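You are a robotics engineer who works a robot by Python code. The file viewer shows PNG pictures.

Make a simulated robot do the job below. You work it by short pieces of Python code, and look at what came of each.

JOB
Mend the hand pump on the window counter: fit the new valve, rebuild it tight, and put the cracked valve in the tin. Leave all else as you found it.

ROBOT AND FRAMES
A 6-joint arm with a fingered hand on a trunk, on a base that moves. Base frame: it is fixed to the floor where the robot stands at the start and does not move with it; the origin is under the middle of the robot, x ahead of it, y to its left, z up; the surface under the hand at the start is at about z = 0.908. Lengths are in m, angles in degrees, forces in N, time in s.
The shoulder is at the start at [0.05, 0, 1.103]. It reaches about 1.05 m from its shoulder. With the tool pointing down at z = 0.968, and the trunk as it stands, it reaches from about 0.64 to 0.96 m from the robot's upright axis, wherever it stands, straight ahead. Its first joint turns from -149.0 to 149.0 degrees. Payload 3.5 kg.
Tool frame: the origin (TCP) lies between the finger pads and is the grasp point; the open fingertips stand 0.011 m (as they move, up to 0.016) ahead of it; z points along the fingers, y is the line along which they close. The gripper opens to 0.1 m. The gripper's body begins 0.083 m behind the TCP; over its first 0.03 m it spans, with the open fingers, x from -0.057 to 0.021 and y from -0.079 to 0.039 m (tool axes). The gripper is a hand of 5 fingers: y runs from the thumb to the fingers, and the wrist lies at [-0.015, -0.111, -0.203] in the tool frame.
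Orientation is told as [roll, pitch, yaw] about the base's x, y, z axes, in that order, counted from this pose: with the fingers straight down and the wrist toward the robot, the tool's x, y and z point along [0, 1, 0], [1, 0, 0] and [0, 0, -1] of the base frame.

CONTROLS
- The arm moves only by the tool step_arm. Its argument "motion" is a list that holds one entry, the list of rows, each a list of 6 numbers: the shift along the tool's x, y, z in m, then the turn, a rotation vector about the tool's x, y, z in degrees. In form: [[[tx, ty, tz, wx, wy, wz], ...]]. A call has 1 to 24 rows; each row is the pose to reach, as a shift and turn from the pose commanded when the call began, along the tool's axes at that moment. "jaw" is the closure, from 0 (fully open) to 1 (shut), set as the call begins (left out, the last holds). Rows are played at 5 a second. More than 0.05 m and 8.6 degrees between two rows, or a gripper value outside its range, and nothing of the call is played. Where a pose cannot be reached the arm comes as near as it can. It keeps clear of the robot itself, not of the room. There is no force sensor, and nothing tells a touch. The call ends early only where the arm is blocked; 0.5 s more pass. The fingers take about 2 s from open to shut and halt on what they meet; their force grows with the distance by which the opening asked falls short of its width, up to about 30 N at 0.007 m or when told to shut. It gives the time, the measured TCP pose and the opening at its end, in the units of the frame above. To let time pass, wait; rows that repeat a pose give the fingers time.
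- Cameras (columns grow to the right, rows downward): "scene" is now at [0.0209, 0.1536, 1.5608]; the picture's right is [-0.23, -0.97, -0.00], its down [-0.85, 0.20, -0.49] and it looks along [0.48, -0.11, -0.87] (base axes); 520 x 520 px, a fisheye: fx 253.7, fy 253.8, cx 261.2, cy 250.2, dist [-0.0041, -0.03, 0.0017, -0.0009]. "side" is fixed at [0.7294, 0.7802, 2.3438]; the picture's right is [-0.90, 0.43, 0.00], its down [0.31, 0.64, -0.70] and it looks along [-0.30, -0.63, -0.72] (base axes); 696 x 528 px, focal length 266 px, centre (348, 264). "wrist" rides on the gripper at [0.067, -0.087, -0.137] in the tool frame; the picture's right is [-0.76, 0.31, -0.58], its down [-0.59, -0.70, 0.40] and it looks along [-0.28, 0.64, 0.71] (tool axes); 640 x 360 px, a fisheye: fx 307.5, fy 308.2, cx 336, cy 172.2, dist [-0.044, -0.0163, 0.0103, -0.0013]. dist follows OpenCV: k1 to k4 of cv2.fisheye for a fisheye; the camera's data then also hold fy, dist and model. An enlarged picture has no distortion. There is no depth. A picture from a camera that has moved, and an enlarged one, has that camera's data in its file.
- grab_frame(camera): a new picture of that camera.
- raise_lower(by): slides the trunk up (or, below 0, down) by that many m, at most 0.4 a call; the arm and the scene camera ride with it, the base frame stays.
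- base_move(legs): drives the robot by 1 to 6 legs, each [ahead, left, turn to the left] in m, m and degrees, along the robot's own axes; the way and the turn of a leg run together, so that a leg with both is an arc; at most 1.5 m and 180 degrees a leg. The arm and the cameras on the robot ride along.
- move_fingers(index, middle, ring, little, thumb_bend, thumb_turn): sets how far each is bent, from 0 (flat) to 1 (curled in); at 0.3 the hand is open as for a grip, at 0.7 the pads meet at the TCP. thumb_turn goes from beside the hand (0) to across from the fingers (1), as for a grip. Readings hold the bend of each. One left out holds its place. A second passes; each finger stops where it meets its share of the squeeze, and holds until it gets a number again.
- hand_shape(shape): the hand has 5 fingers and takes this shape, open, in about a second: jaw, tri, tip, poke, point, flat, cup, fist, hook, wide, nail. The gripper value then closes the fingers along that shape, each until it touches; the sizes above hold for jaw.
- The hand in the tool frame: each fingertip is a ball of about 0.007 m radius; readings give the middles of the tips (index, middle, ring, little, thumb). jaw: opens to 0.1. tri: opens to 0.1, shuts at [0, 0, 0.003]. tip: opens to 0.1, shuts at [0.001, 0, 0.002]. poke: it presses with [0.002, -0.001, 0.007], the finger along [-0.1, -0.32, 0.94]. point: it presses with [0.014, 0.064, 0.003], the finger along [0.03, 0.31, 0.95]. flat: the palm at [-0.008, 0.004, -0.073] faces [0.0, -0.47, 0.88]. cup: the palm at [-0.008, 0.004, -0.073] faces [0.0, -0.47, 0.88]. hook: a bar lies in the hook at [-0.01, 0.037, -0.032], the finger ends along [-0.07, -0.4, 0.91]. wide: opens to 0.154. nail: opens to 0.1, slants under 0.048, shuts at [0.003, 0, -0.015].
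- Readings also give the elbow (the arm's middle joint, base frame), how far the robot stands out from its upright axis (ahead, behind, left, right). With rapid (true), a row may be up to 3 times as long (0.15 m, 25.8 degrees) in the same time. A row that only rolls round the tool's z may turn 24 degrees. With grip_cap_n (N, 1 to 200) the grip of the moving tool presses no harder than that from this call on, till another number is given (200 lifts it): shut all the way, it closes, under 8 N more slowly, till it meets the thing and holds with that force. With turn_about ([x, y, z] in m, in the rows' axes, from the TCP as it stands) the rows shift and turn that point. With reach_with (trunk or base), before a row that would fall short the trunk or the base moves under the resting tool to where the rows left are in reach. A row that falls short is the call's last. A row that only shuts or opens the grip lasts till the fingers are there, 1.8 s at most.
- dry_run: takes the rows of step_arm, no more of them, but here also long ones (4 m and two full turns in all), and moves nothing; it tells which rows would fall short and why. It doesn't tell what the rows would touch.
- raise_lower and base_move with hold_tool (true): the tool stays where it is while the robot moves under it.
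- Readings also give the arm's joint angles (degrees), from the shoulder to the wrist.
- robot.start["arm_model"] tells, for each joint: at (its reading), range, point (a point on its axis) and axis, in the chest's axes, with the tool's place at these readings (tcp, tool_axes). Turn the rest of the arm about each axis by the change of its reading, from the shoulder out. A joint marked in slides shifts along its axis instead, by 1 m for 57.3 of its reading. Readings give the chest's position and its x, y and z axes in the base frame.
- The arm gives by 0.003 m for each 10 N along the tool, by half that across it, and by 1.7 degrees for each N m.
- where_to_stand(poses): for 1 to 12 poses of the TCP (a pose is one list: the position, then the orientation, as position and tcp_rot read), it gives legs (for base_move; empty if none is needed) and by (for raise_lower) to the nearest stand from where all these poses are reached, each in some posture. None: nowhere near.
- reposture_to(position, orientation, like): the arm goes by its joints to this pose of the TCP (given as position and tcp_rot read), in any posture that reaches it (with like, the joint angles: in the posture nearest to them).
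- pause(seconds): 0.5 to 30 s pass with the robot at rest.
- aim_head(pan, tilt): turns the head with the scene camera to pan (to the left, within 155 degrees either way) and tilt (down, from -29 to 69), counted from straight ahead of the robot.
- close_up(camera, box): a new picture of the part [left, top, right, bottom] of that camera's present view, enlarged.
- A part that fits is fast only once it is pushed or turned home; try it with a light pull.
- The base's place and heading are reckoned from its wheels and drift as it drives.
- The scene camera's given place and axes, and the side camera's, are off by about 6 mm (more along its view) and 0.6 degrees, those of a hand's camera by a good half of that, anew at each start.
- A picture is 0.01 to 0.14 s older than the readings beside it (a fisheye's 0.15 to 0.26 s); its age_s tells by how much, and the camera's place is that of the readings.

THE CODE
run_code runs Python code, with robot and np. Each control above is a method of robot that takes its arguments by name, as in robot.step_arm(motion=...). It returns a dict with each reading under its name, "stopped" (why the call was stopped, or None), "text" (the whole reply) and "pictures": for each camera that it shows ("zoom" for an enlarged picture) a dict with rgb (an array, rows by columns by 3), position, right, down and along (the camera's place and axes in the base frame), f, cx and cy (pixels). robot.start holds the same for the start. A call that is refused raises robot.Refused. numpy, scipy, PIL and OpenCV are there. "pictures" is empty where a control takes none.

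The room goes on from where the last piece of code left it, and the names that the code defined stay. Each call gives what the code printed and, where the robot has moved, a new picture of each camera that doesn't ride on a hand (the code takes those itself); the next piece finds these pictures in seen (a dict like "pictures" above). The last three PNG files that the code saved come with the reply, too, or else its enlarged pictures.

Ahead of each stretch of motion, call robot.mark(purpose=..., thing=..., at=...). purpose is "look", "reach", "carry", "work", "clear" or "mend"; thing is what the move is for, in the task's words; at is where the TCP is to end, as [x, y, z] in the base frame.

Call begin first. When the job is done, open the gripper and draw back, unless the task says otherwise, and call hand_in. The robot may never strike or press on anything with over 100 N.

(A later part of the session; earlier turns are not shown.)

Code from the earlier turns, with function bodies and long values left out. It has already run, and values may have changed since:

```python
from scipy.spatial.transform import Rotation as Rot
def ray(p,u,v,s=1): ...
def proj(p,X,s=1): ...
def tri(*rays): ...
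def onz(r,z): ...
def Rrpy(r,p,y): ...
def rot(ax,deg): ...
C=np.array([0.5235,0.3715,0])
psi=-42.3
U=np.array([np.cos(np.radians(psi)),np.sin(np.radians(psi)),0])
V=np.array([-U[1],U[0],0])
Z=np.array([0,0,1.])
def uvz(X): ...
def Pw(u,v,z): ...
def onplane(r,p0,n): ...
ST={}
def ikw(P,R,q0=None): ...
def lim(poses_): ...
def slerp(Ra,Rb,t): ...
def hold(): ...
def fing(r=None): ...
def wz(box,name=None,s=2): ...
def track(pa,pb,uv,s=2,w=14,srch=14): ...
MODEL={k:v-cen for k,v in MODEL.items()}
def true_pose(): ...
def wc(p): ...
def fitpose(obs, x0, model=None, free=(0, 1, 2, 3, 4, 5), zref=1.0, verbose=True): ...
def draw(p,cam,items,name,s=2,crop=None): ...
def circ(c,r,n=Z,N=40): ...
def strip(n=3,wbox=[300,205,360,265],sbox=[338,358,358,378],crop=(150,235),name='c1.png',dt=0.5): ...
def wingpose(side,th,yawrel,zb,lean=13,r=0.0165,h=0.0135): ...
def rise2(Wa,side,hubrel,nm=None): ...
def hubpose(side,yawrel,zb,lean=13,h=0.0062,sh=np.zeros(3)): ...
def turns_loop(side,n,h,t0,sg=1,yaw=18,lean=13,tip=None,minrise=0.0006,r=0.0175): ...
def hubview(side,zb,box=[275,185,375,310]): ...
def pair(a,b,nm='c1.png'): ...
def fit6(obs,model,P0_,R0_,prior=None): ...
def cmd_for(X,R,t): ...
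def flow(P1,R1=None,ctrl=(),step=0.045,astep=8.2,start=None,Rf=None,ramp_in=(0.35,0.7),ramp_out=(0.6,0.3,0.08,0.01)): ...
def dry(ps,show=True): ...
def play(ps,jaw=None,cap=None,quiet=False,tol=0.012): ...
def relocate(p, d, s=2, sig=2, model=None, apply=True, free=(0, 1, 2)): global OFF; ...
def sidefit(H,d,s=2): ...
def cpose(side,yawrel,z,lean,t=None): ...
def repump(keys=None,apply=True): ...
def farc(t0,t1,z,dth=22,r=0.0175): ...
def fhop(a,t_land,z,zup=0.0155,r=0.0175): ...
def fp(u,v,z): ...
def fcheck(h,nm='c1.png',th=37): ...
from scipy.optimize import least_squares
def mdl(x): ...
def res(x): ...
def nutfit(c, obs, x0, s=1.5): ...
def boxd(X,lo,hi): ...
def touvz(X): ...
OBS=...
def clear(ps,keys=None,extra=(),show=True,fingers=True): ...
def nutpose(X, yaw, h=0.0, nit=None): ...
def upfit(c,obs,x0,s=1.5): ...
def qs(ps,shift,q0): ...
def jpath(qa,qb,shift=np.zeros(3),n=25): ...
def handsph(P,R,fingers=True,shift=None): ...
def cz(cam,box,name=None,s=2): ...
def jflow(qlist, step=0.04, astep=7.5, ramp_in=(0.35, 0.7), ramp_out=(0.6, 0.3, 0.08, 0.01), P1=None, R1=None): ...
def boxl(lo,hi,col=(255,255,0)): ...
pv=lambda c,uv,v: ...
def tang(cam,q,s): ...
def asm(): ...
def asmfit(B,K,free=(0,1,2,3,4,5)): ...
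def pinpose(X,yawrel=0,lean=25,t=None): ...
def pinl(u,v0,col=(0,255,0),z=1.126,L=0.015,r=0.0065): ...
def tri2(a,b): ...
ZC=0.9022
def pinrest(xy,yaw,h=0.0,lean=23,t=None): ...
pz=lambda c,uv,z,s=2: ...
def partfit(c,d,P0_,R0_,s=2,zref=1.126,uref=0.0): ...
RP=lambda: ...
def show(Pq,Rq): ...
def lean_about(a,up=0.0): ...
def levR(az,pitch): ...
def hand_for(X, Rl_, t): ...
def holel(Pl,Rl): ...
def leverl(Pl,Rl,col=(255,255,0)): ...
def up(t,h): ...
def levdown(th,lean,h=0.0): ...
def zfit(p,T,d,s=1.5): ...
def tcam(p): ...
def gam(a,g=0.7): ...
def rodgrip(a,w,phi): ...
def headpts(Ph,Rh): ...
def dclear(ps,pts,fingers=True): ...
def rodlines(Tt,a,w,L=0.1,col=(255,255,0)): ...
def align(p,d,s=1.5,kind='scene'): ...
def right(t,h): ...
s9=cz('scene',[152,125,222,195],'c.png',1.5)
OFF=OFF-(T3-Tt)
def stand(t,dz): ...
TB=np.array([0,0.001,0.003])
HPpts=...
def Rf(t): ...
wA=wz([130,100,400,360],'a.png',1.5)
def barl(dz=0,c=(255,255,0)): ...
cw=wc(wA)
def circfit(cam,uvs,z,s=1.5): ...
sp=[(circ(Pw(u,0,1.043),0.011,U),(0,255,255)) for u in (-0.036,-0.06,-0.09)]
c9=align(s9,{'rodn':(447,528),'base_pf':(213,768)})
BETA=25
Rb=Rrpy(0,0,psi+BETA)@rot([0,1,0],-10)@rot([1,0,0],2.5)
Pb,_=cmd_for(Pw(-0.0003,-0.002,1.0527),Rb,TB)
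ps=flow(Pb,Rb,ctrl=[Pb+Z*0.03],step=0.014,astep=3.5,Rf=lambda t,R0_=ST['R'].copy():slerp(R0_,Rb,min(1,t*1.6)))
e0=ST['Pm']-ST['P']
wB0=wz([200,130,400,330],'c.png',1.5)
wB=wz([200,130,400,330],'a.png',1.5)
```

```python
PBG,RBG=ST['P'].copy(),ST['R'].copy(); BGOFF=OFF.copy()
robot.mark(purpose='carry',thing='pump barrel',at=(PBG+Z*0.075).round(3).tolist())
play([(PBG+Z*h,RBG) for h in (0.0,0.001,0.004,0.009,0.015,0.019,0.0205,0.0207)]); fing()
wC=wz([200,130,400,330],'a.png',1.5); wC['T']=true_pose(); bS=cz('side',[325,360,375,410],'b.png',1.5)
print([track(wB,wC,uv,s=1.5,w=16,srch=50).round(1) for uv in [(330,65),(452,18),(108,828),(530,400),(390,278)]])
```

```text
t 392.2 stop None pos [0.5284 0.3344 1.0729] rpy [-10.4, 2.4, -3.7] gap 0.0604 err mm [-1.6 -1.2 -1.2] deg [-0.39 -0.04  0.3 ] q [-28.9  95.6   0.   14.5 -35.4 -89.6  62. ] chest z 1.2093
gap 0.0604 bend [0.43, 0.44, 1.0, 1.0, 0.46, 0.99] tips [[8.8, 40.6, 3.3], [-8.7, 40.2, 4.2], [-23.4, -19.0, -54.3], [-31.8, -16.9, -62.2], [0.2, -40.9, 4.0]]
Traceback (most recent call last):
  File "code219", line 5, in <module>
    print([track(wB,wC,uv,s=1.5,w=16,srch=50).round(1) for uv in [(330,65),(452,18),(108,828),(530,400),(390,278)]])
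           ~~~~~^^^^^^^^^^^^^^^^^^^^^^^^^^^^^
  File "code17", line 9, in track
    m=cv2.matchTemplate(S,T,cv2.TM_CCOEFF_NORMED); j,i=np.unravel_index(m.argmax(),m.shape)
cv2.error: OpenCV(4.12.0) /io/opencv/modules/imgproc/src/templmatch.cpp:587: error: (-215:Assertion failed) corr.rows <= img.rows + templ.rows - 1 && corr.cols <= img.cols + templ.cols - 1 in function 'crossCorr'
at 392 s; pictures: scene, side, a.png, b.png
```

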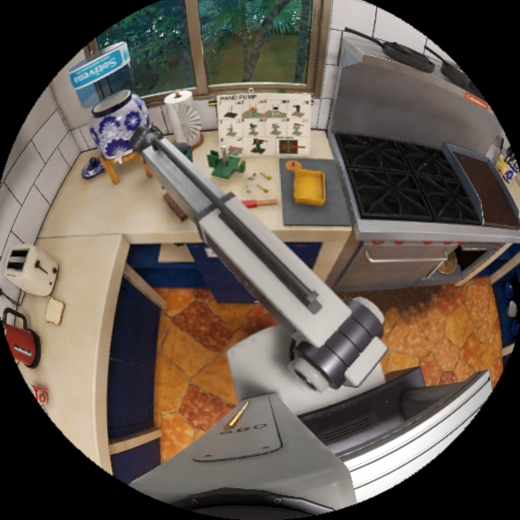

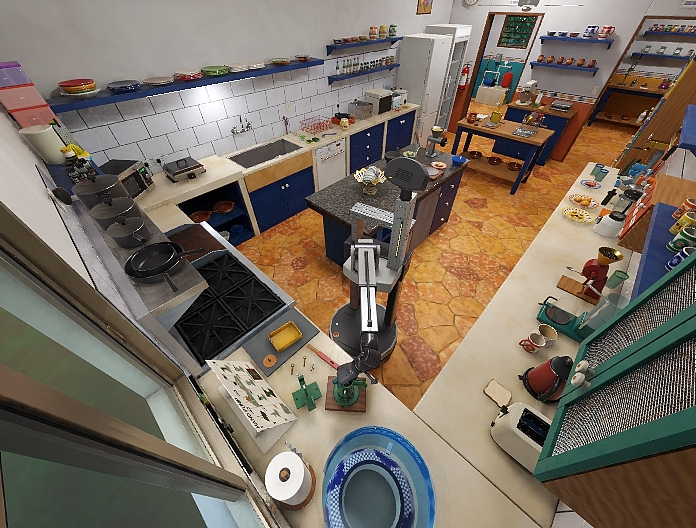

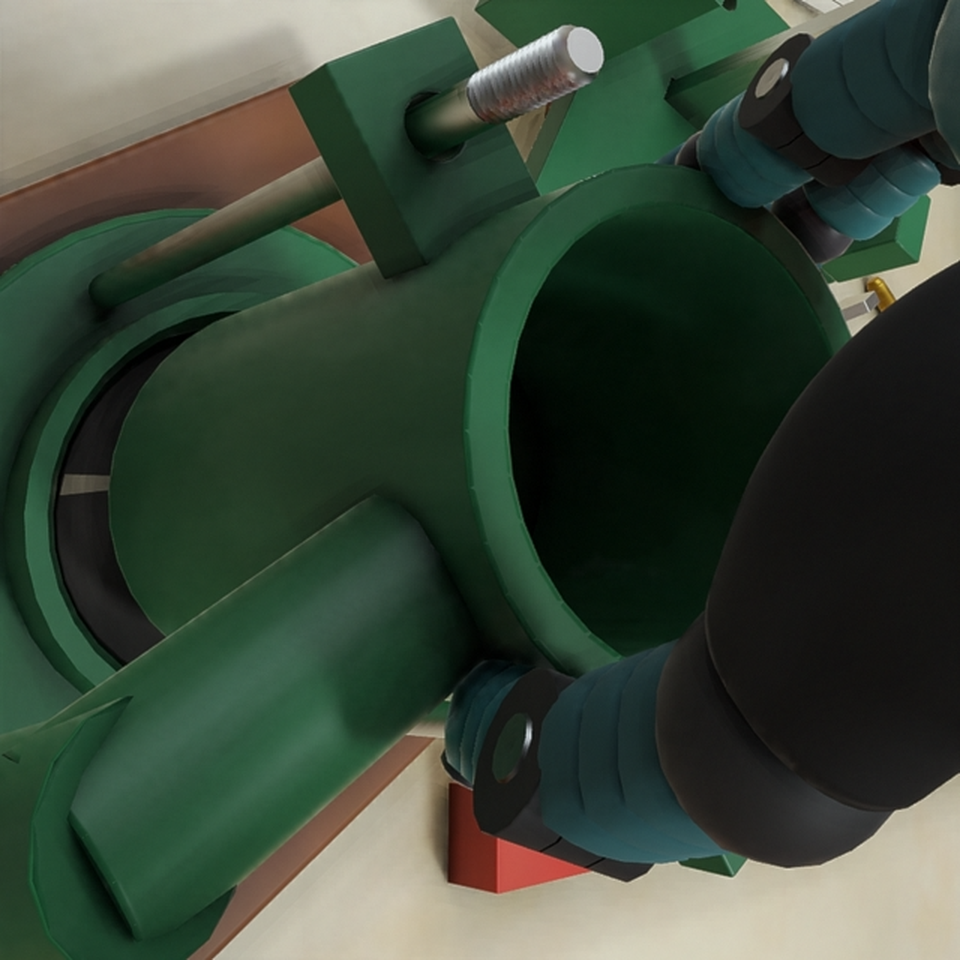

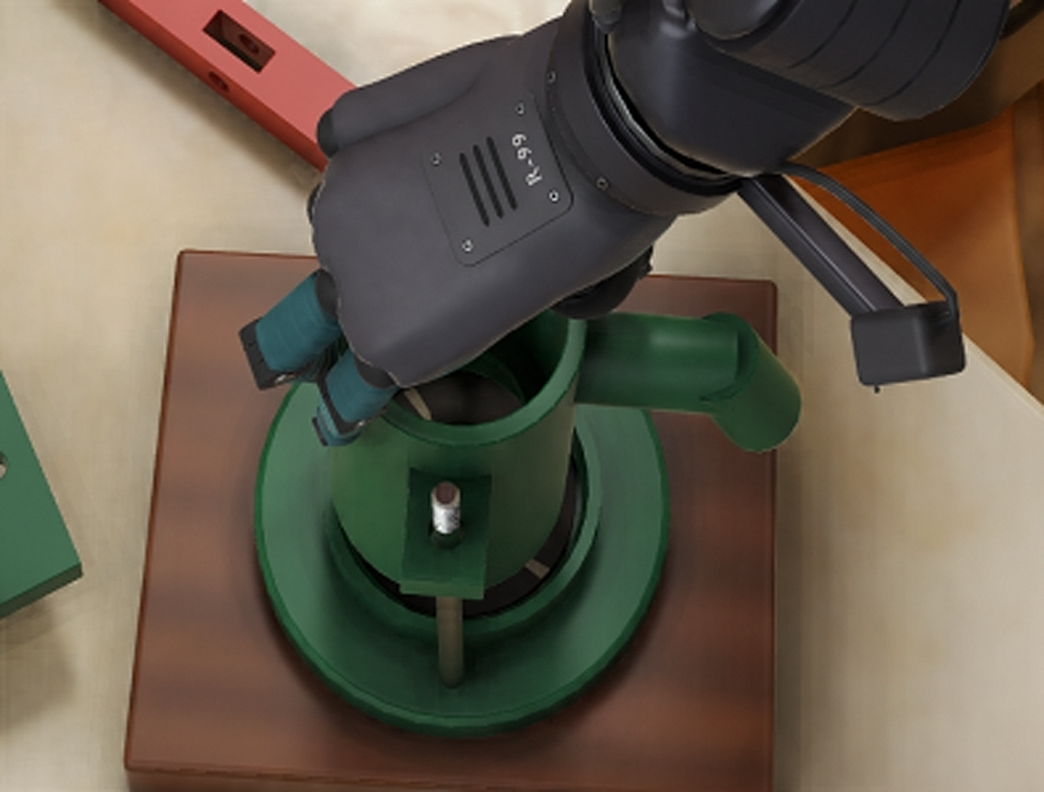

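```python
play([(PBG+Z*h,RBG) for h in (0.024,0.033,0.045,0.057,0.067,0.074,0.0775,0.078)]); fing()
wD=wz([170,110,400,340],'a.png',1.5); wD['T']=true_pose(); bS=cz('side',[325,355,375,405],'b.png',1.5)
```

```text
t 394.1 stop None pos [0.5292 0.3355 1.131 ] rpy [-10.4, 2.4, -3.8] gap 0.0604 err mm [-0.8 -0.1 -0.4] deg [-0.39 -0.04  0.2 ] q [-28.8 100.1   0.   15.  -35.4 -93.2  59.4] chest z 1.2093
gap 0.0604 bend [0.43, 0.44, 1.0, 1.0, 0.46, 1.0] tips [[8.8, 40.6, 3.3], [-8.7, 40.2, 4.2], [-23.4, -19.0, -54.3], [-31.8, -16.9, -62.2], [0.2, -40.9, 4.0]]
at 394 s; pictures: scene, side, a.png, b.png
```

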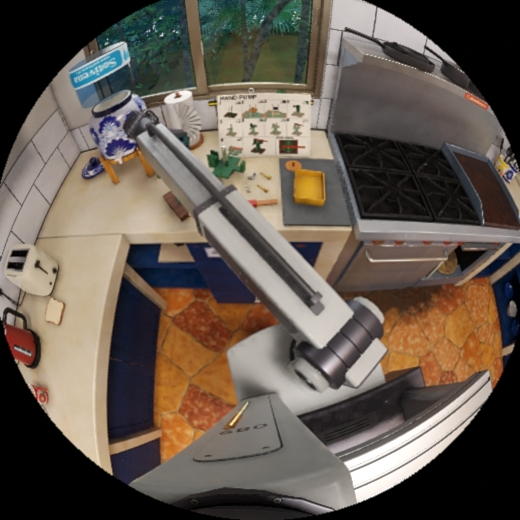

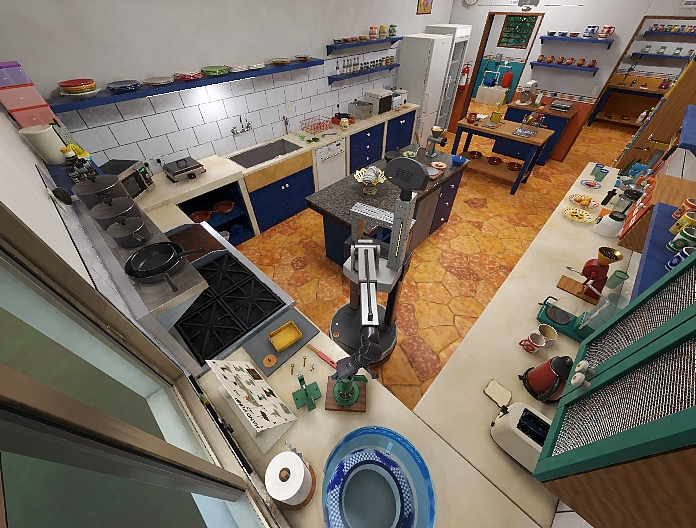

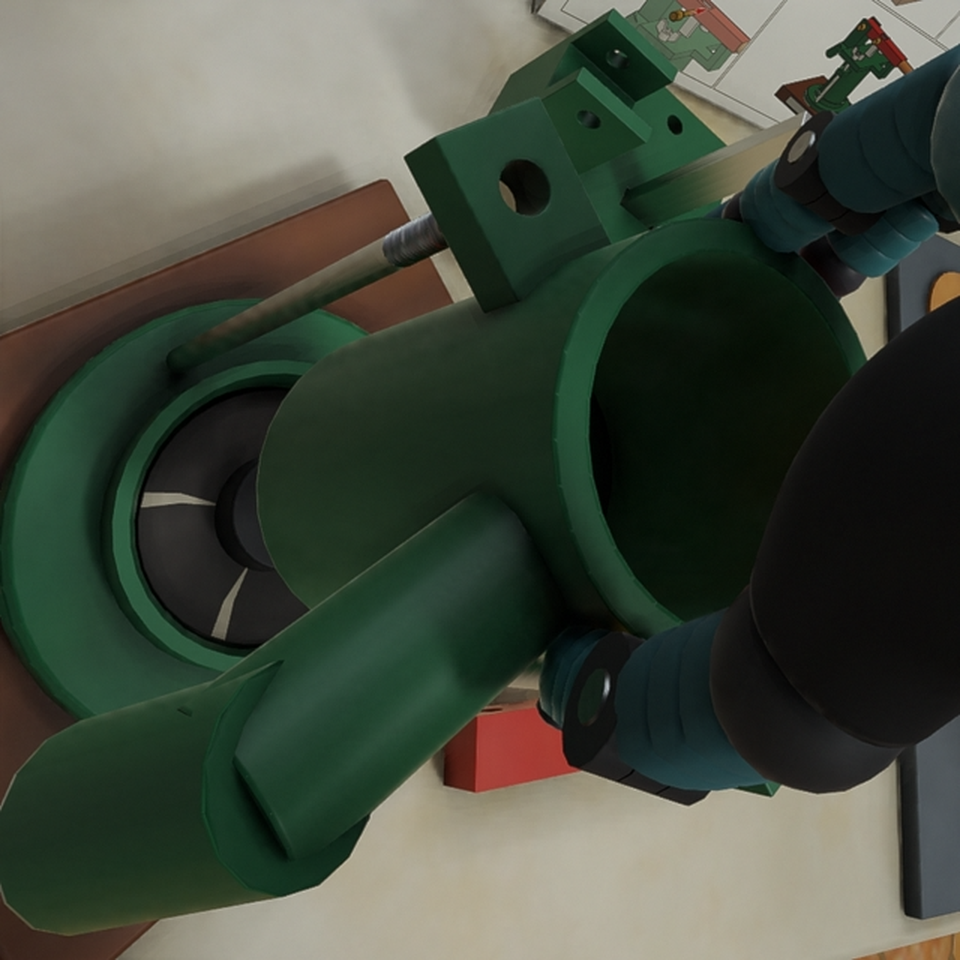

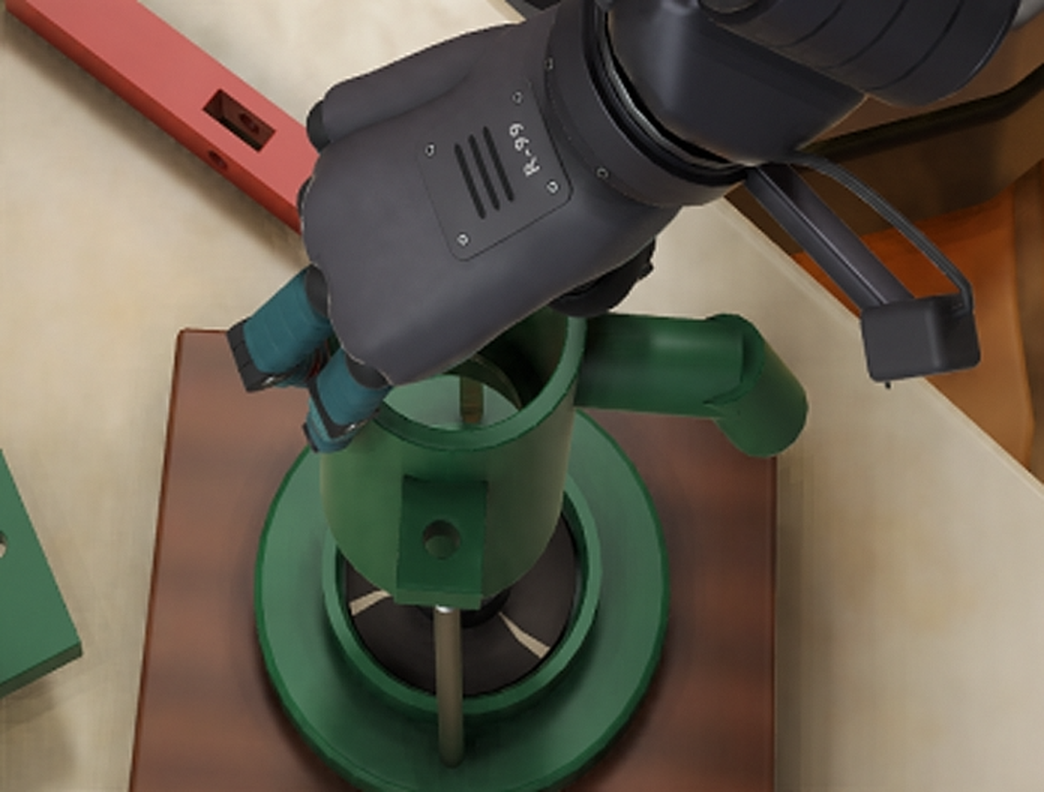

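```python
BM={'lf_pt':np.array([-0.0117,0.0655,-0.023]),'lf_ht':np.array([0.0117,0.0655,-0.023]),'lf_pb':np.array([-0.0117,0.0655,-0.0345]),'lf_hb':np.array([0.0117,0.0655,-0.0345]),'lf_hole':np.array([0,0.0516,-0.023]),
    'ln_pt':np.array([-0.0117,-0.0655,-0.023]),'ln_ht':np.array([0.0117,-0.0655,-0.023]),'ln_pb':np.array([-0.0117,-0.0655,-0.0345]),'ln_hb':np.array([0.0117,-0.0655,-0.0345]),'ln_hole':np.array([0,-0.0516,-0.023])}
def curved(cam,X,uvs,s):
    Q=proj(cam,X,s); A,B=Q[:-1],Q[1:]; d=B-A; out=[]
    for p in np.array(uvs,float):
        t=np.clip(((p-A)*d).sum(1)/(d*d).sum(1),0,1); e=p-(A+d*t[:,None]); i=np.argmin((e*e).sum(1)); out.append((e[i,0]*d[i,1]-e[i,1]*d[i,0])/np.linalg.norm(d[i]))
    return np.array(out)
def barfit(obs,P0_,R0_,H=0.123,freeH=False):
    # obs: (cam,points,{'in':[],'out':[],'bot':[]},s)
    def f(x):
        R=Rot.from_rotvec(x[3:6]).as_matrix()@R0_; P=P0_+x[:3]; h=H+x[6]; o=[]
        for cam,pts,cv,s in obs:
            if pts: o.append((proj(cam,np.array([P+R@BM[k] for k in pts]),s)-np.array(list(pts.values()))).ravel()/2)
            for k,uvs in cv.items():
                r,dz={'in':(0.0313,0),'out':(0.0372,0),'bot':(0.0372,-h)}[k]; o.append(curved(cam,circ(P+R[:,2]*dz,r,R[:,2],90),uvs,s)/2)
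        o.append([x[6]/(0.01 if freeH else 1e-4)]); return np.concatenate(o)
    sol=least_squares(f,np.zeros(7),x_scale=[.001]*3+[.02]*3+[.001],loss='soft_l1'); print('rms',np.sqrt(np.mean(sol.fun**2)).round(2),'H',round(H+sol.x[6],4))
    return P0_+sol.x[:3],Rot.from_rotvec(sol.x[3:6]).as_matrix()@R0_
cw=wc(wD); cs=align(bS,{'base_hn':(180,330),'rodf_foot':(452,758)},kind='side')
oW=(cw,{'lf_pt':(438,137),'lf_ht':(541,98),'lf_pb':(404,158),'lf_hole':(524,187)},{'in':[(590,400),(600,345),(635,278),(690,250),(740,254),(790,290),(830,345),(590,460),(605,530),(640,588),(680,620)],'out':[(555,400),(570,330),(610,260),(660,226),(710,218),(555,470),(575,550),(615,612),(650,637)],'bot':[(258,480),(268,425),(300,378),(335,352),(265,540),(285,582),(308,607)]},1.5)
oS=(cs,{'lf_ht':(397,594),'lf_pt':(481,598),'lf_hole':(441,538)},{'bot':[(325,515),(345,562),(530,570),(558,525)],'out':[(450,452),(520,437),(570,385),(586,335)]},1.5)
Pq,Rq=barfit([oW],Pw(0,-0.002,1.146),RP(),freeH=True); show(Pq,Rq)
Pq,Rq=barfit([oW,oS],Pw(0,-0.002,1.146),RP(),freeH=True); show(Pq,Rq)
def barlines(P,R,H=0.123,col=(255,255,0)):
    o=[(circ(P+R[:,2]*dz,r,R[:,2]),col) for r,dz in ((0.0313,0),(0.0372,0),(0.0372,-H))]
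    for s in (-1,1): o+=[(circ(P+R@np.array([0,s*0.0516,-0.023]),0.0055,R[:,2]),col),(np.array([P+R@np.array(q) for q in ((-0.0117,s*0.036,-0.023),(-0.0117,s*0.0655,-0.023),(0.0117,s*0.0655,-0.023),(0.0117,s*0.036,-0.023))]),col)]
    return o
draw(wD,cw,barlines(Pq,Rq),'a.png',1.5); draw(bS,cs,barlines(Pq,Rq),'b.png',1.5)
```

```text
align [-1.   3.2  1.1 -3. ]
rms 1.14 H 0.111
uvz [  -1.5   -1.7 1145.4] rot about u,v,z [ 1.4  -1.14 -1.08]
rms 1.6 H 0.1208
uvz [  -0.6   -1.6 1144.8] rot about u,v,z [ 0.85 -2.49 -0.45]
at 394 s; pictures: a.png, b.png
```

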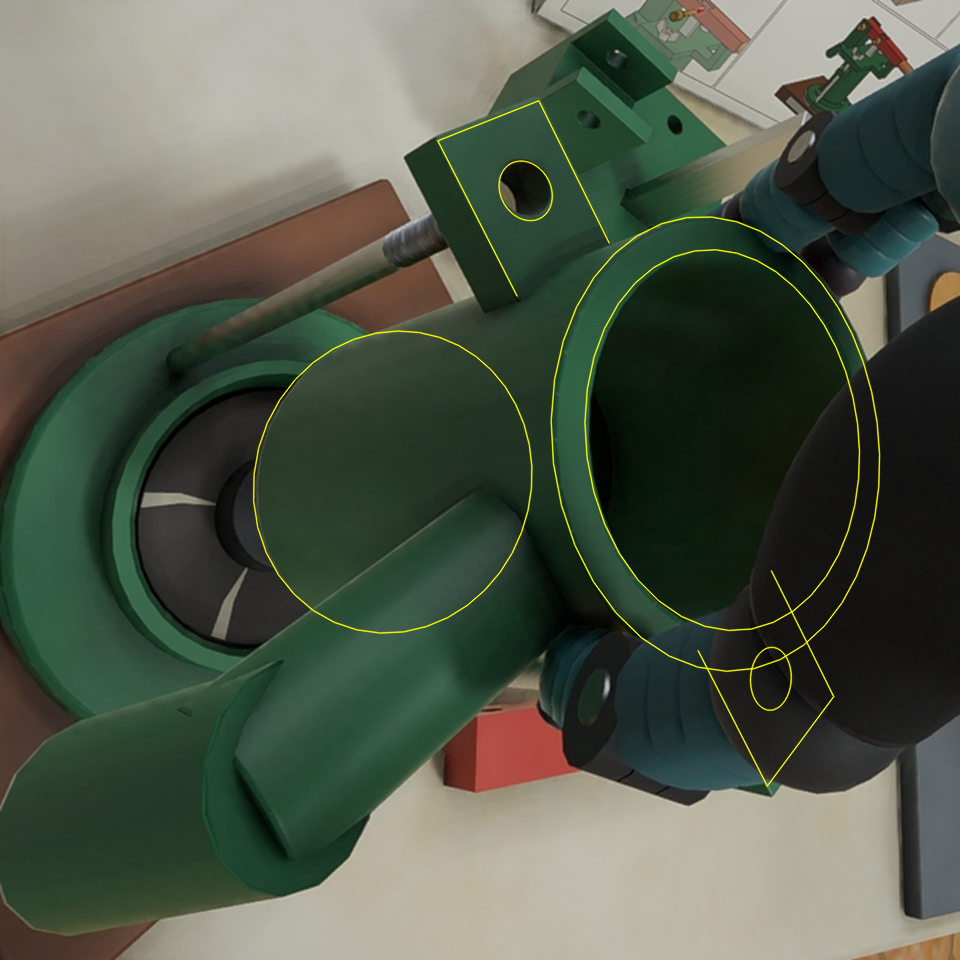

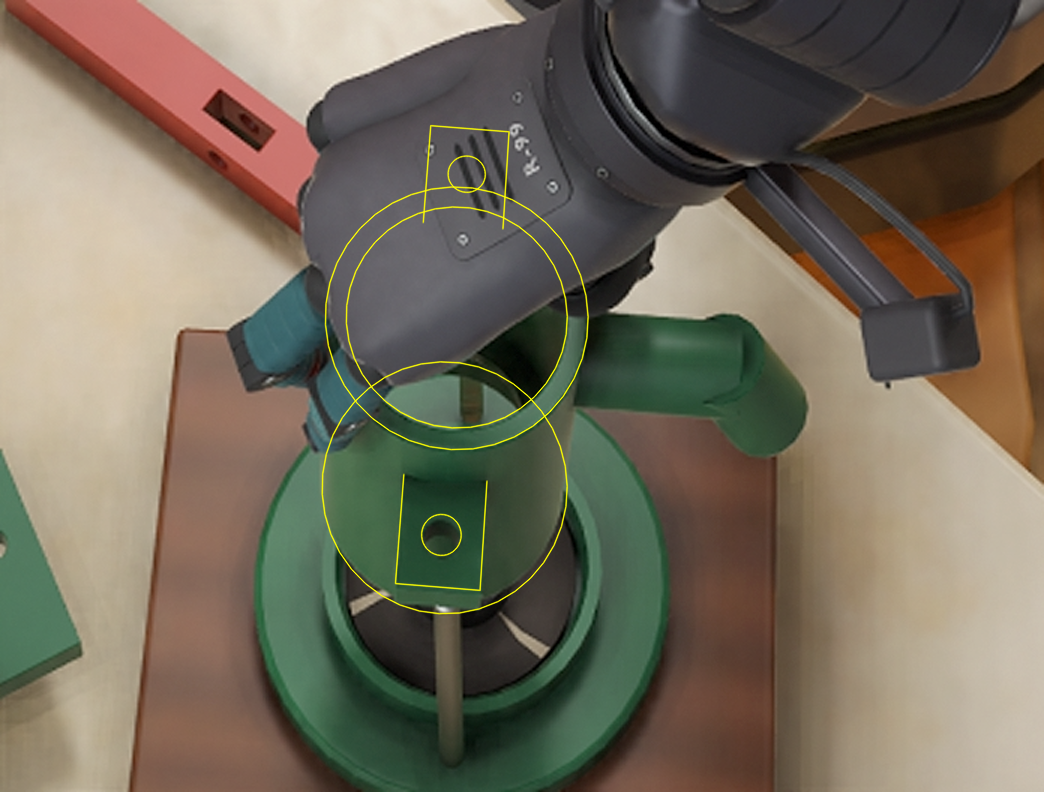

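```python
P,R=true_pose(); tB=R.T@(Pq-P); RBt=R.T@Rq; HB=0.121
def barpose(X,Rbar): 
    Rh_=Rbar@RBt.T; return (np.array(X)-Rh_@tB-OFF,Rh_)
PARKB=np.array([0.415,0.50,ZC]); Rend=rot([0,0,1],psi+18)
P1,R1=barpose(PARKB+Z*(HB+0.005),Rend); Pa,Ra=ST['P'].copy(),ST['R'].copy()
ps=flow(P1,R1,ctrl=[Pa-U*0.11,P1*[1,1,0]+Z*(Pa[2]+0.0)-V*0.02,P1+Z*0.06],step=0.03,ramp_in=(0.25,0.6),ramp_out=(0.7,0.45,0.25,0.1),Rf=lambda t:slerp(Ra,R1,np.clip((t-0.15)/0.7,0,1)))
ps+=[(P1-Z*h,R1) for h in (0.002,0.004,0.0055,0.006)]
print(len(ps),lim(ps))
bp=np.r_[circ([0,0,-HB],0.0372),circ([0,0,-HB/2],0.0372),[BM[k] for k in BM],circ([-0.09,0,-0.06],0.016)]
for P,R in ps:
    X=P+OFF+R@tB+bp@(R@RBt).T; Q=touvz(X); print(round(min(boxd(Q,*OBS[k]).min() for k in ('rodn','rodf','board'))*1000),end=' ')
print(); o=clear(ps,keys=['rodn','rodf'])
robot.mark(purpose='carry',thing='pump barrel',at=ps[-1][0].round(3).tolist())
if not lim(ps)[0]:
    play(ps); fing()
    wE=wz([170,110,400,340],'a.png',1.5); wE['T']=true_pose(); bS=cz('side',[325,365,405,430],'b.png',1.5); sS=cz('scene',[110,130,230,250],'c.png',1.5)
```

```text
17 ([3], array([-39.8,  90.8,   0. ,  14.9, -35.8, -95.4,  57.2]), array([-29.3, 100.1,   0. ,  19.1, -32.1, -82.2,  63.5]))
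10 12 25 44 67 82 71 57 45 41 41 42 42 42 42 42 42 
{'rodn': (48, 0, 14), 'rodf': (43, 0, 14)}
at 394 s; pictures: none, as the robot has not moved
```

```python
PARKB=np.array([0.405,0.487,ZC]); Rend=rot([0,0,1],psi+22)
P1,R1=barpose(PARKB+Z*(HB+0.005),Rend)
ps=flow(P1,R1,ctrl=[Pa-U*0.11,P1*[1,1,0]+Z*(Pa[2]+0.0)-V*0.02,P1+Z*0.06],step=0.03,ramp_in=(0.25,0.6),ramp_out=(0.7,0.45,0.25,0.1),Rf=lambda t:slerp(Ra,R1,np.clip((t-0.12)/0.6,0,1)))
ps+=[(P1-Z*h,R1) for h in (0.002,0.004,0.0055,0.006)]
print(len(ps),lim(ps))
for P,R in ps:
    X=P+OFF+R@tB+bp@(R@RBt).T; Q=touvz(X); print(round(min(boxd(Q,*OBS[k]).min() for k in ('rodn','rodf','board'))*1000),end=' ')
robot.mark(purpose='carry',thing='pump barrel',at=ps[-1][0].round(3).tolist())
if lim(ps)[2][3]<18.3:
    play(ps); fing()
    wE=wz([170,110,400,340],'a.png',1.5); wE['T']=true_pose(); bS=cz('side',[325,365,405,430],'b.png',1.5); sS=cz('scene',[110,130,230,250],'c.png',1.5)
```

```text
17 ([], array([-40. ,  90.9,   0. ,  14.9, -35.7, -95. ,  53.2]), array([-29.3, 100.1,   0. ,  17.9, -31.5, -80.2,  62.8]))
10 12 25 46 69 82 71 59 47 43 44 44 44 44 44 44 44 t 398.0 stop None pos [0.4047 0.4842 1.0076] rpy [-9.8, 4.9, 18.5] gap 0.0608 err mm [-1.5 -1.3 -1.3] deg [ 0.11  0.01 -0.02] q [-40.1  90.8   0.   17.8 -31.6 -80.1  55.1] chest z 1.2093
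gap 0.0608 bend [0.43, 0.44, 1.0, 1.0, 0.46, 1.0] tips [[8.8, 40.6, 3.3], [-8.7, 40.2, 4.2], [-23.4, -19.0, -54.3], [-31.8, -16.9, -62.2], [-0.7, -40.3, 3.7]]
at 398 s; pictures: scene, side, a.png, b.png, c.png
```

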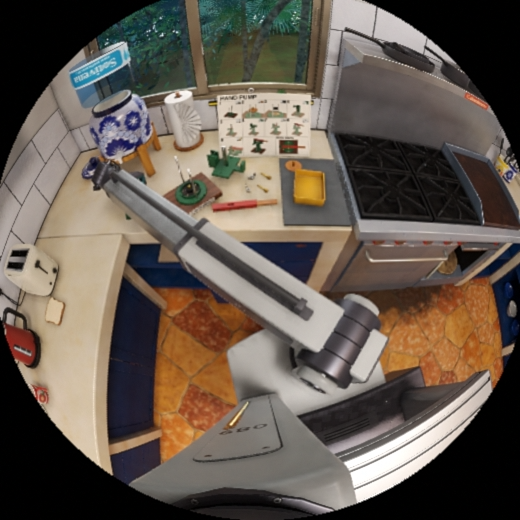

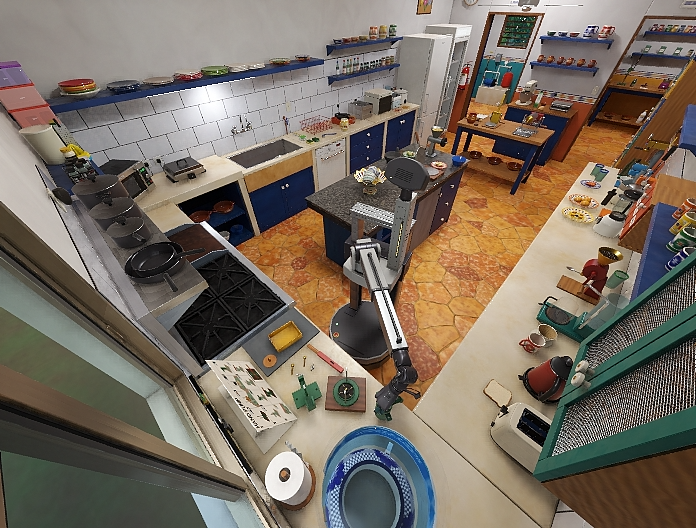

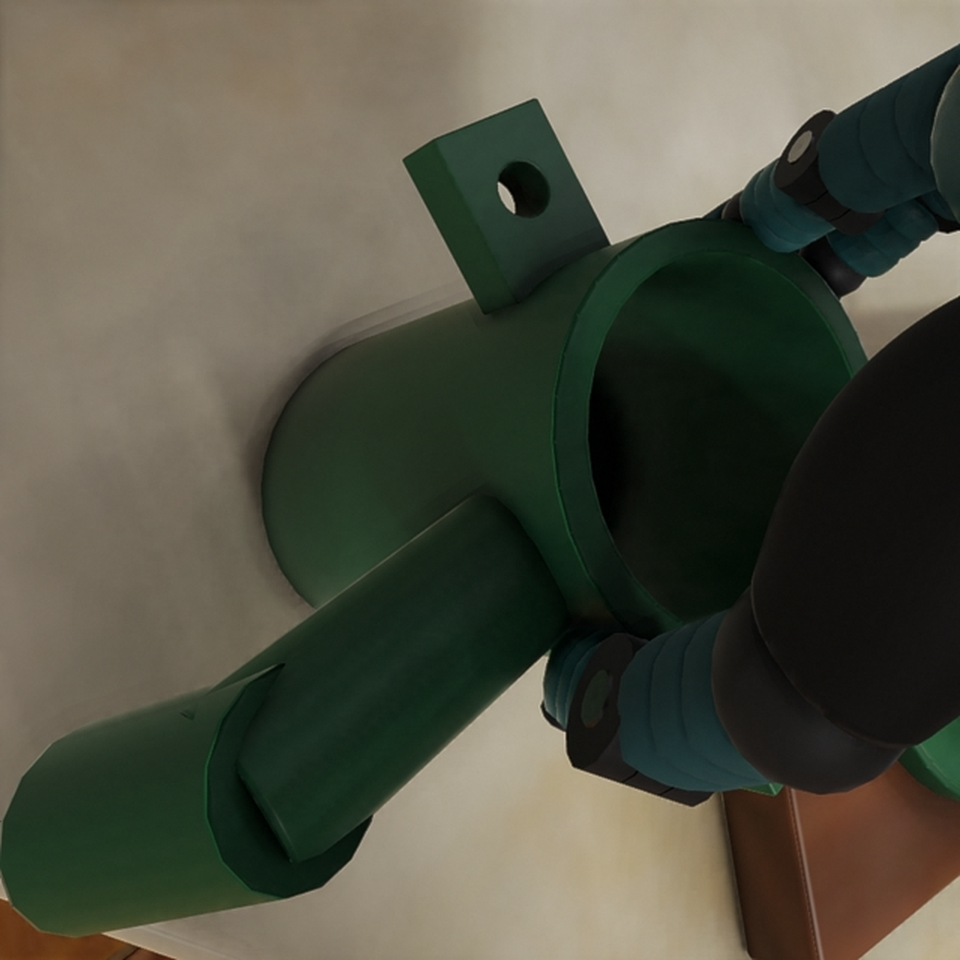

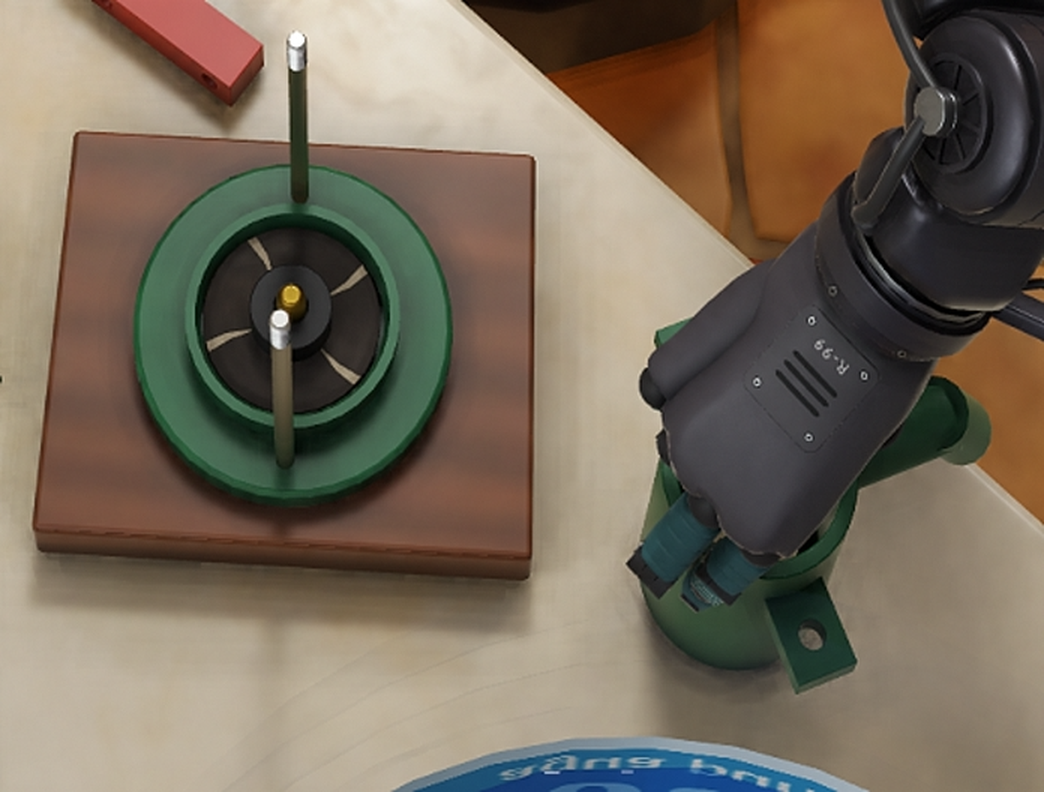

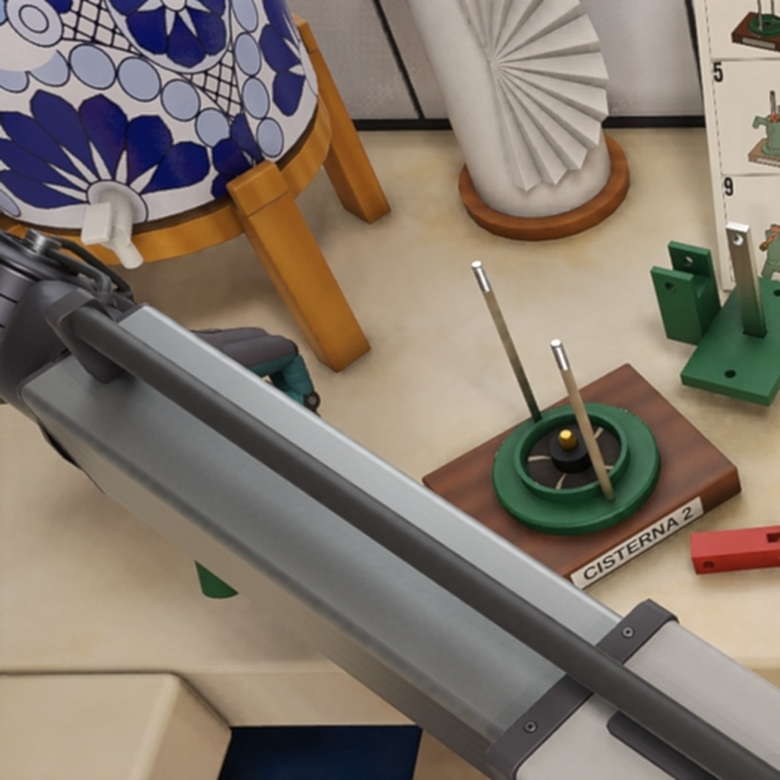

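```python
BARPARK=(ST['P'].copy(),ST['R'].copy(),OFF.copy())
robot.mark(purpose='clear',thing='pump barrel',at=(ST['P']+Z*0.05).round(3).tolist())
play(hold(),jaw=0.05); fing()
wBP=wz([170,110,400,340]); wBP['T']=true_pose()
bV=cz('side',[334,378,359,403],'b.png',1.5); sV=cz('scene',[176,175,211,210],'c.png',1.5); sN=cz('scene',[279,152,307,180],'a.png',1.5)
```

```text
t 400.3 stop None pos [0.4052 0.4842 1.0076] rpy [-9.9, 4.8, 18.5] gap 0.0968 err mm [-1.  -1.3 -1.3] deg [ 0.04 -0.12 -0.01] q [-40.1  90.8   0.   17.9 -31.6 -80.1  55.1] chest z 1.2097
gap 0.0968 bend [0.33, 0.32, 0.94, 0.96, 0.32, 0.98] tips [[9.1, 53.9, -0.4], [-8.8, 54.7, 4.3], [-24.6, -17.0, -41.0], [-33.5, -16.5, -47.9], [-0.2, -54.5, 3.0]]
at 400 s; pictures: scene, side, b.png, c.png, a.png
```

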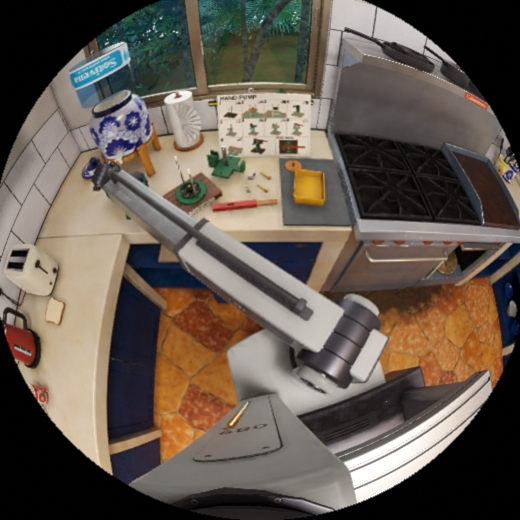

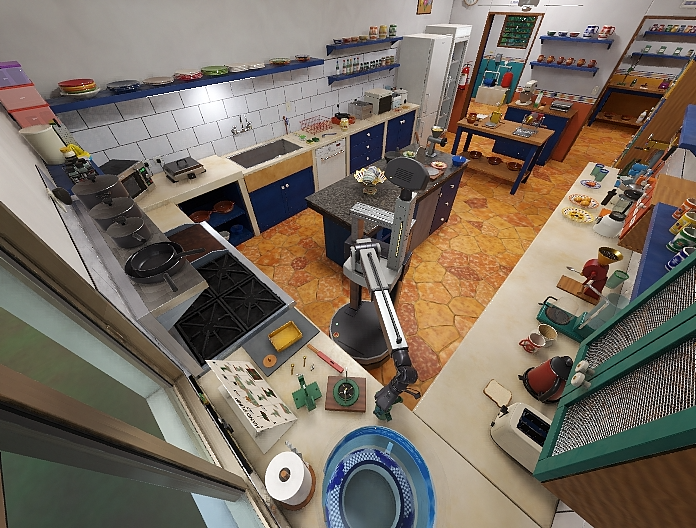

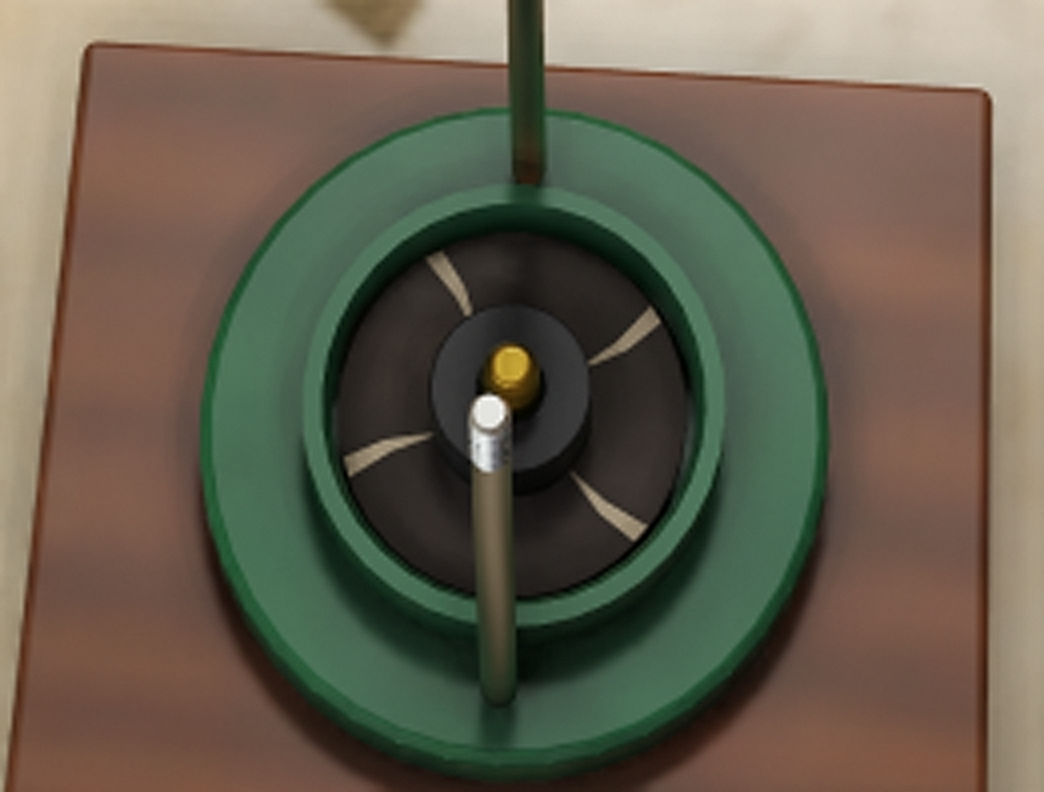

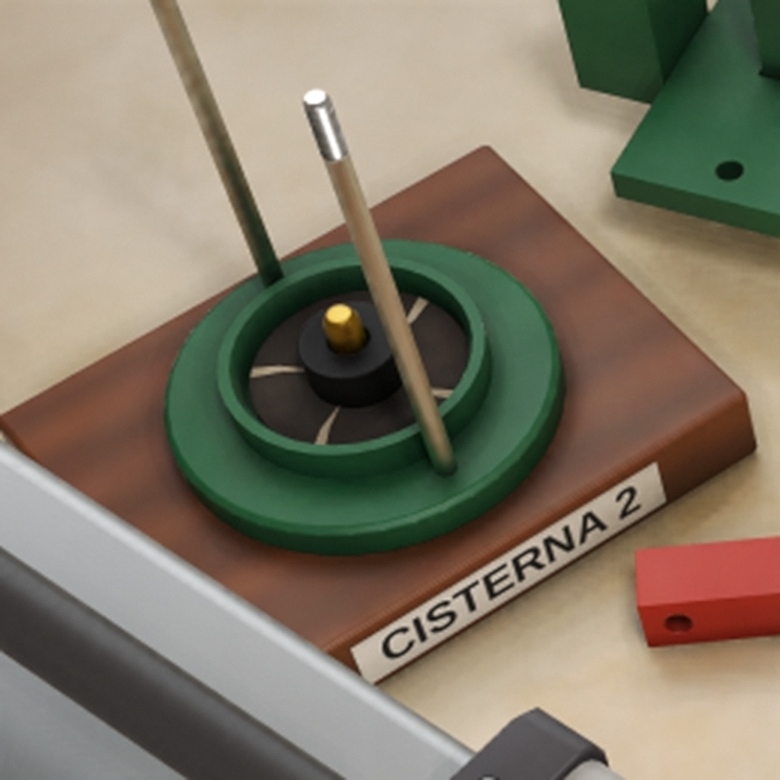

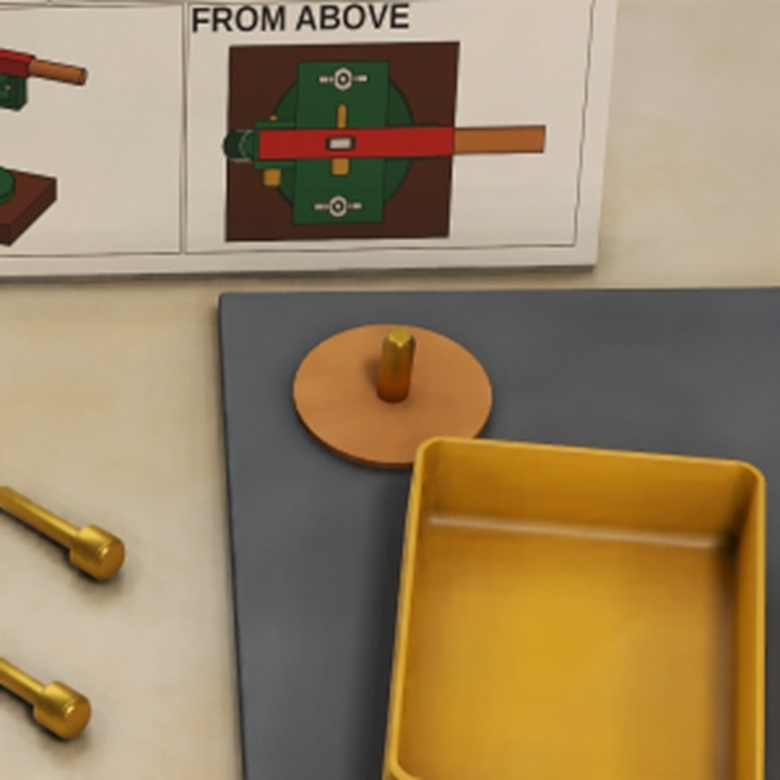

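```python
cs=align(bV,{'base_hn':(87,43),'base_pn':(992,91),'rodf':(489,411)},kind='side'); cc=align(sV,{'base_hf':(487,146),'base_hn':(745,394),'rodn':(315,97)})
st,e=tri(ray(cs,511,361,1.5),ray(cc,339,313,1.5)); print('stem top',(uvz(st)*1000).round(1),e)
wt,e=tri(ray(cs,510,385,1.5),ray(cc,346,345,1.5)); print('weight top',(uvz(wt)*1000).round(1),e)
items=[(circ(st,0.004),(255,0,0)),(circ(st-Z*0.006,0.006),(255,0,0)),(circ(wt,0.017),(255,255,0)),(circ(wt,0.0075),(255,255,0)),(circ(wt*[1,1,0]+Z*0.9475,0.017),(0,255,255)),(circ(Pw(0,0,0.9475),0.0375),(0,255,255)),(circ(Pw(0,0,0.9545),0.0405),(255,0,255))]
draw(bV,cs,items,'b.png',1.5); draw(sV,cc,items,'c.png',1.5)
for k in ('barrel','spout','lug'): OBS.pop(k)
def pinchsph(P,R,h):
    X,r=handsph(P,R,False)
    S=[([0.0055,h,0.003],0.007),([0.0055,h+0.004,-0.014],0.008),([0.006,0.012+h*0.92,-0.036],0.011),([0.006,0.02+h*0.46,-0.055],0.011),([0.006,0.028,-0.075],0.012),
       ([0.0055,-h,0.003],0.007),([0.005,-(0.012+0.92*h),-0.02],0.011),([0.003,-(0.025+0.55*h),-0.05],0.013),
       ([-0.01,-0.015,-0.031],0.007),([-0.023,-0.02,-0.04],0.007),([-0.0335,-0.018,-0.048],0.007),([-0.011,0.02,-0.035],0.011),([-0.027,0.018,-0.04],0.011),([-0.042,0.012,-0.05],0.011),([-0.045,0.02,-0.08],0.013)]
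    return np.r_[X,[P+R@np.array(s[0]) for s in S]],np.r_[r,[s[1] for s in S]]
def ringpts(c,r,z0,z1): return np.concatenate([circ(np.array([c[0],c[1],z]),r,Z,36) for z in np.linspace(z0,z1,max(2,int((z1-z0)/0.008)+1))])
Rbp=rot([0,0,1],psi+22)
WORLD={'rods':np.concatenate([ringpts(Pw(0,s*0.0516,0),0.004,0.9425,1.0984)[::4] for s in (-1,1)]),'ring':np.r_[ringpts(C,0.0405,0.9475,0.9545),ringpts(C,0.045,0.9425,0.9545),circ(Pw(0,0,0.9425),0.056),circ(Pw(0,0,0.9425),0.067)],
       'head':HPpts,'barrel':np.r_[ringpts(PARKB,0.0374,ZC,ZC+0.121),PARKB+Z*0.121+np.array([BM[k] for k in BM]+[[-u,0,z] for u in (0.05,0.07,0.09,0.1) for z in (-0.01,-0.035)])@Rbp.T],
       'board':np.array([Pw(u,v,0.93) for u in np.linspace(-0.099,0.099,21) for v in np.linspace(-0.078,0.078,17)])}
def wclear(ps,h,keys=None,sph=pinchsph):
    out={}
    for j,(P,R) in enumerate(ps):
        X,r=sph(P+OFF,R,h)
        for k in (keys or WORLD):
            D=np.linalg.norm(X[:,None]-WORLD[k][None],axis=2).min(1)-r
            if k not in out or D.min()<out[k][0]: out[k]=(D.min(),j,int(D.argmin()))
    print({k:(round(v[0]*1000),v[1],v[2]) for k,v in out.items() if v[0]<0.05}); return out
TP=np.array([0.0055,0,0.0035])
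for be in (85,90,95,100):
    for la in (38,45,52):
        R=Rrpy(la,0,psi+be); P,_=cmd_for(Pw(0,0,0.9565),R,TP); print(be,la,ikw(P,R).round(0),end=' '); wclear([(P,R)],0.031,['rods','ring','head','board'])
```

```text
align [ 1.7  3.7 -4.3  0.3  2.7 -3.7]
align [ 1.7 -0.9  0.2 -1.4 -2.   2.3]
stem top [  1.2  -0.4 974.7] [0.0001, 0.0001]
weight top [  0.7  -0.3 961. ] [0.0011, 0.0011]
85 38 [ -8.  81.   0.  11.  49. -56. -20.] {'rods': (0, 0, 21), 'ring': (3, 0, 15), 'head': (46, 0, 29), 'board': (20, 0, 20)}
85 45 [ -7.  79.   0.  12.  56. -58. -21.] {'rods': (2, 0, 21), 'ring': (3, 0, 15), 'head': (35, 0, 29), 'board': (20, 0, 20)}
85 52 [ -6.  78.   0.  12.  63. -60. -23.] {'rods': (3, 0, 21), 'ring': (0, 0, 28), 'head': (25, 0, 29), 'board': (12, 0, 28)}
90 38 [ -8.  81.   0.  12.  50. -60. -24.] {'rods': (4, 0, 21), 'ring': (3, 0, 20), 'head': (45, 0, 29), 'board': (20, 0, 20)}
90 45 [ -6.  80.   0.  12.  57. -62. -24.] {'rods': (6, 0, 21), 'ring': (3, 0, 20), 'head': (33, 0, 29), 'board': (20, 0, 28)}
90 52 [ -5.  78.   0.  13.  63. -65. -25.] {'rods': (7, 0, 21), 'ring': (0, 0, 28), 'head': (23, 0, 29), 'board': (11, 0, 28)}
95 38 [ -7.  81.   0.  13.  51. -64. -27.] {'rods': (6, 0, 16), 'ring': (3, 0, 15), 'head': (45, 0, 29), 'board': (20, 0, 15)}
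95 45 [ -6.  80.   0.  13.  57. -67. -27.] {'rods': (6, 0, 16), 'ring': (3, 0, 15), 'head': (34, 0, 29), 'board': (20, 0, 28)}
95 52 [ -5.  78.   0.  14.  63. -70. -27.] {'rods': (7, 0, 16), 'ring': (1, 0, 28), 'head': (23, 0, 29), 'board': (11, 0, 28)}
100 38 [ -7.  82.   0.  14.  51. -68. -31.] {'rods': (4, 0, 17), 'ring': (3, 0, 20), 'head': (46, 0, 6), 'board': (20, 0, 20)}
100 45 [ -6.  80.   0.  14.  57. -71. -30.] {'rods': (4, 0, 16), 'ring': (3, 0, 20), 'head': (36, 0, 29), 'board': (20, 0, 28)}
100 52 [ -5.  79.   0.  15.  62. -74. -29.] {'rods': (5, 0, 16), 'ring': (0, 0, 28), 'head': (24, 0, 6), 'board': (12, 0, 28)}
at 400 s; pictures: b.png, c.png
```

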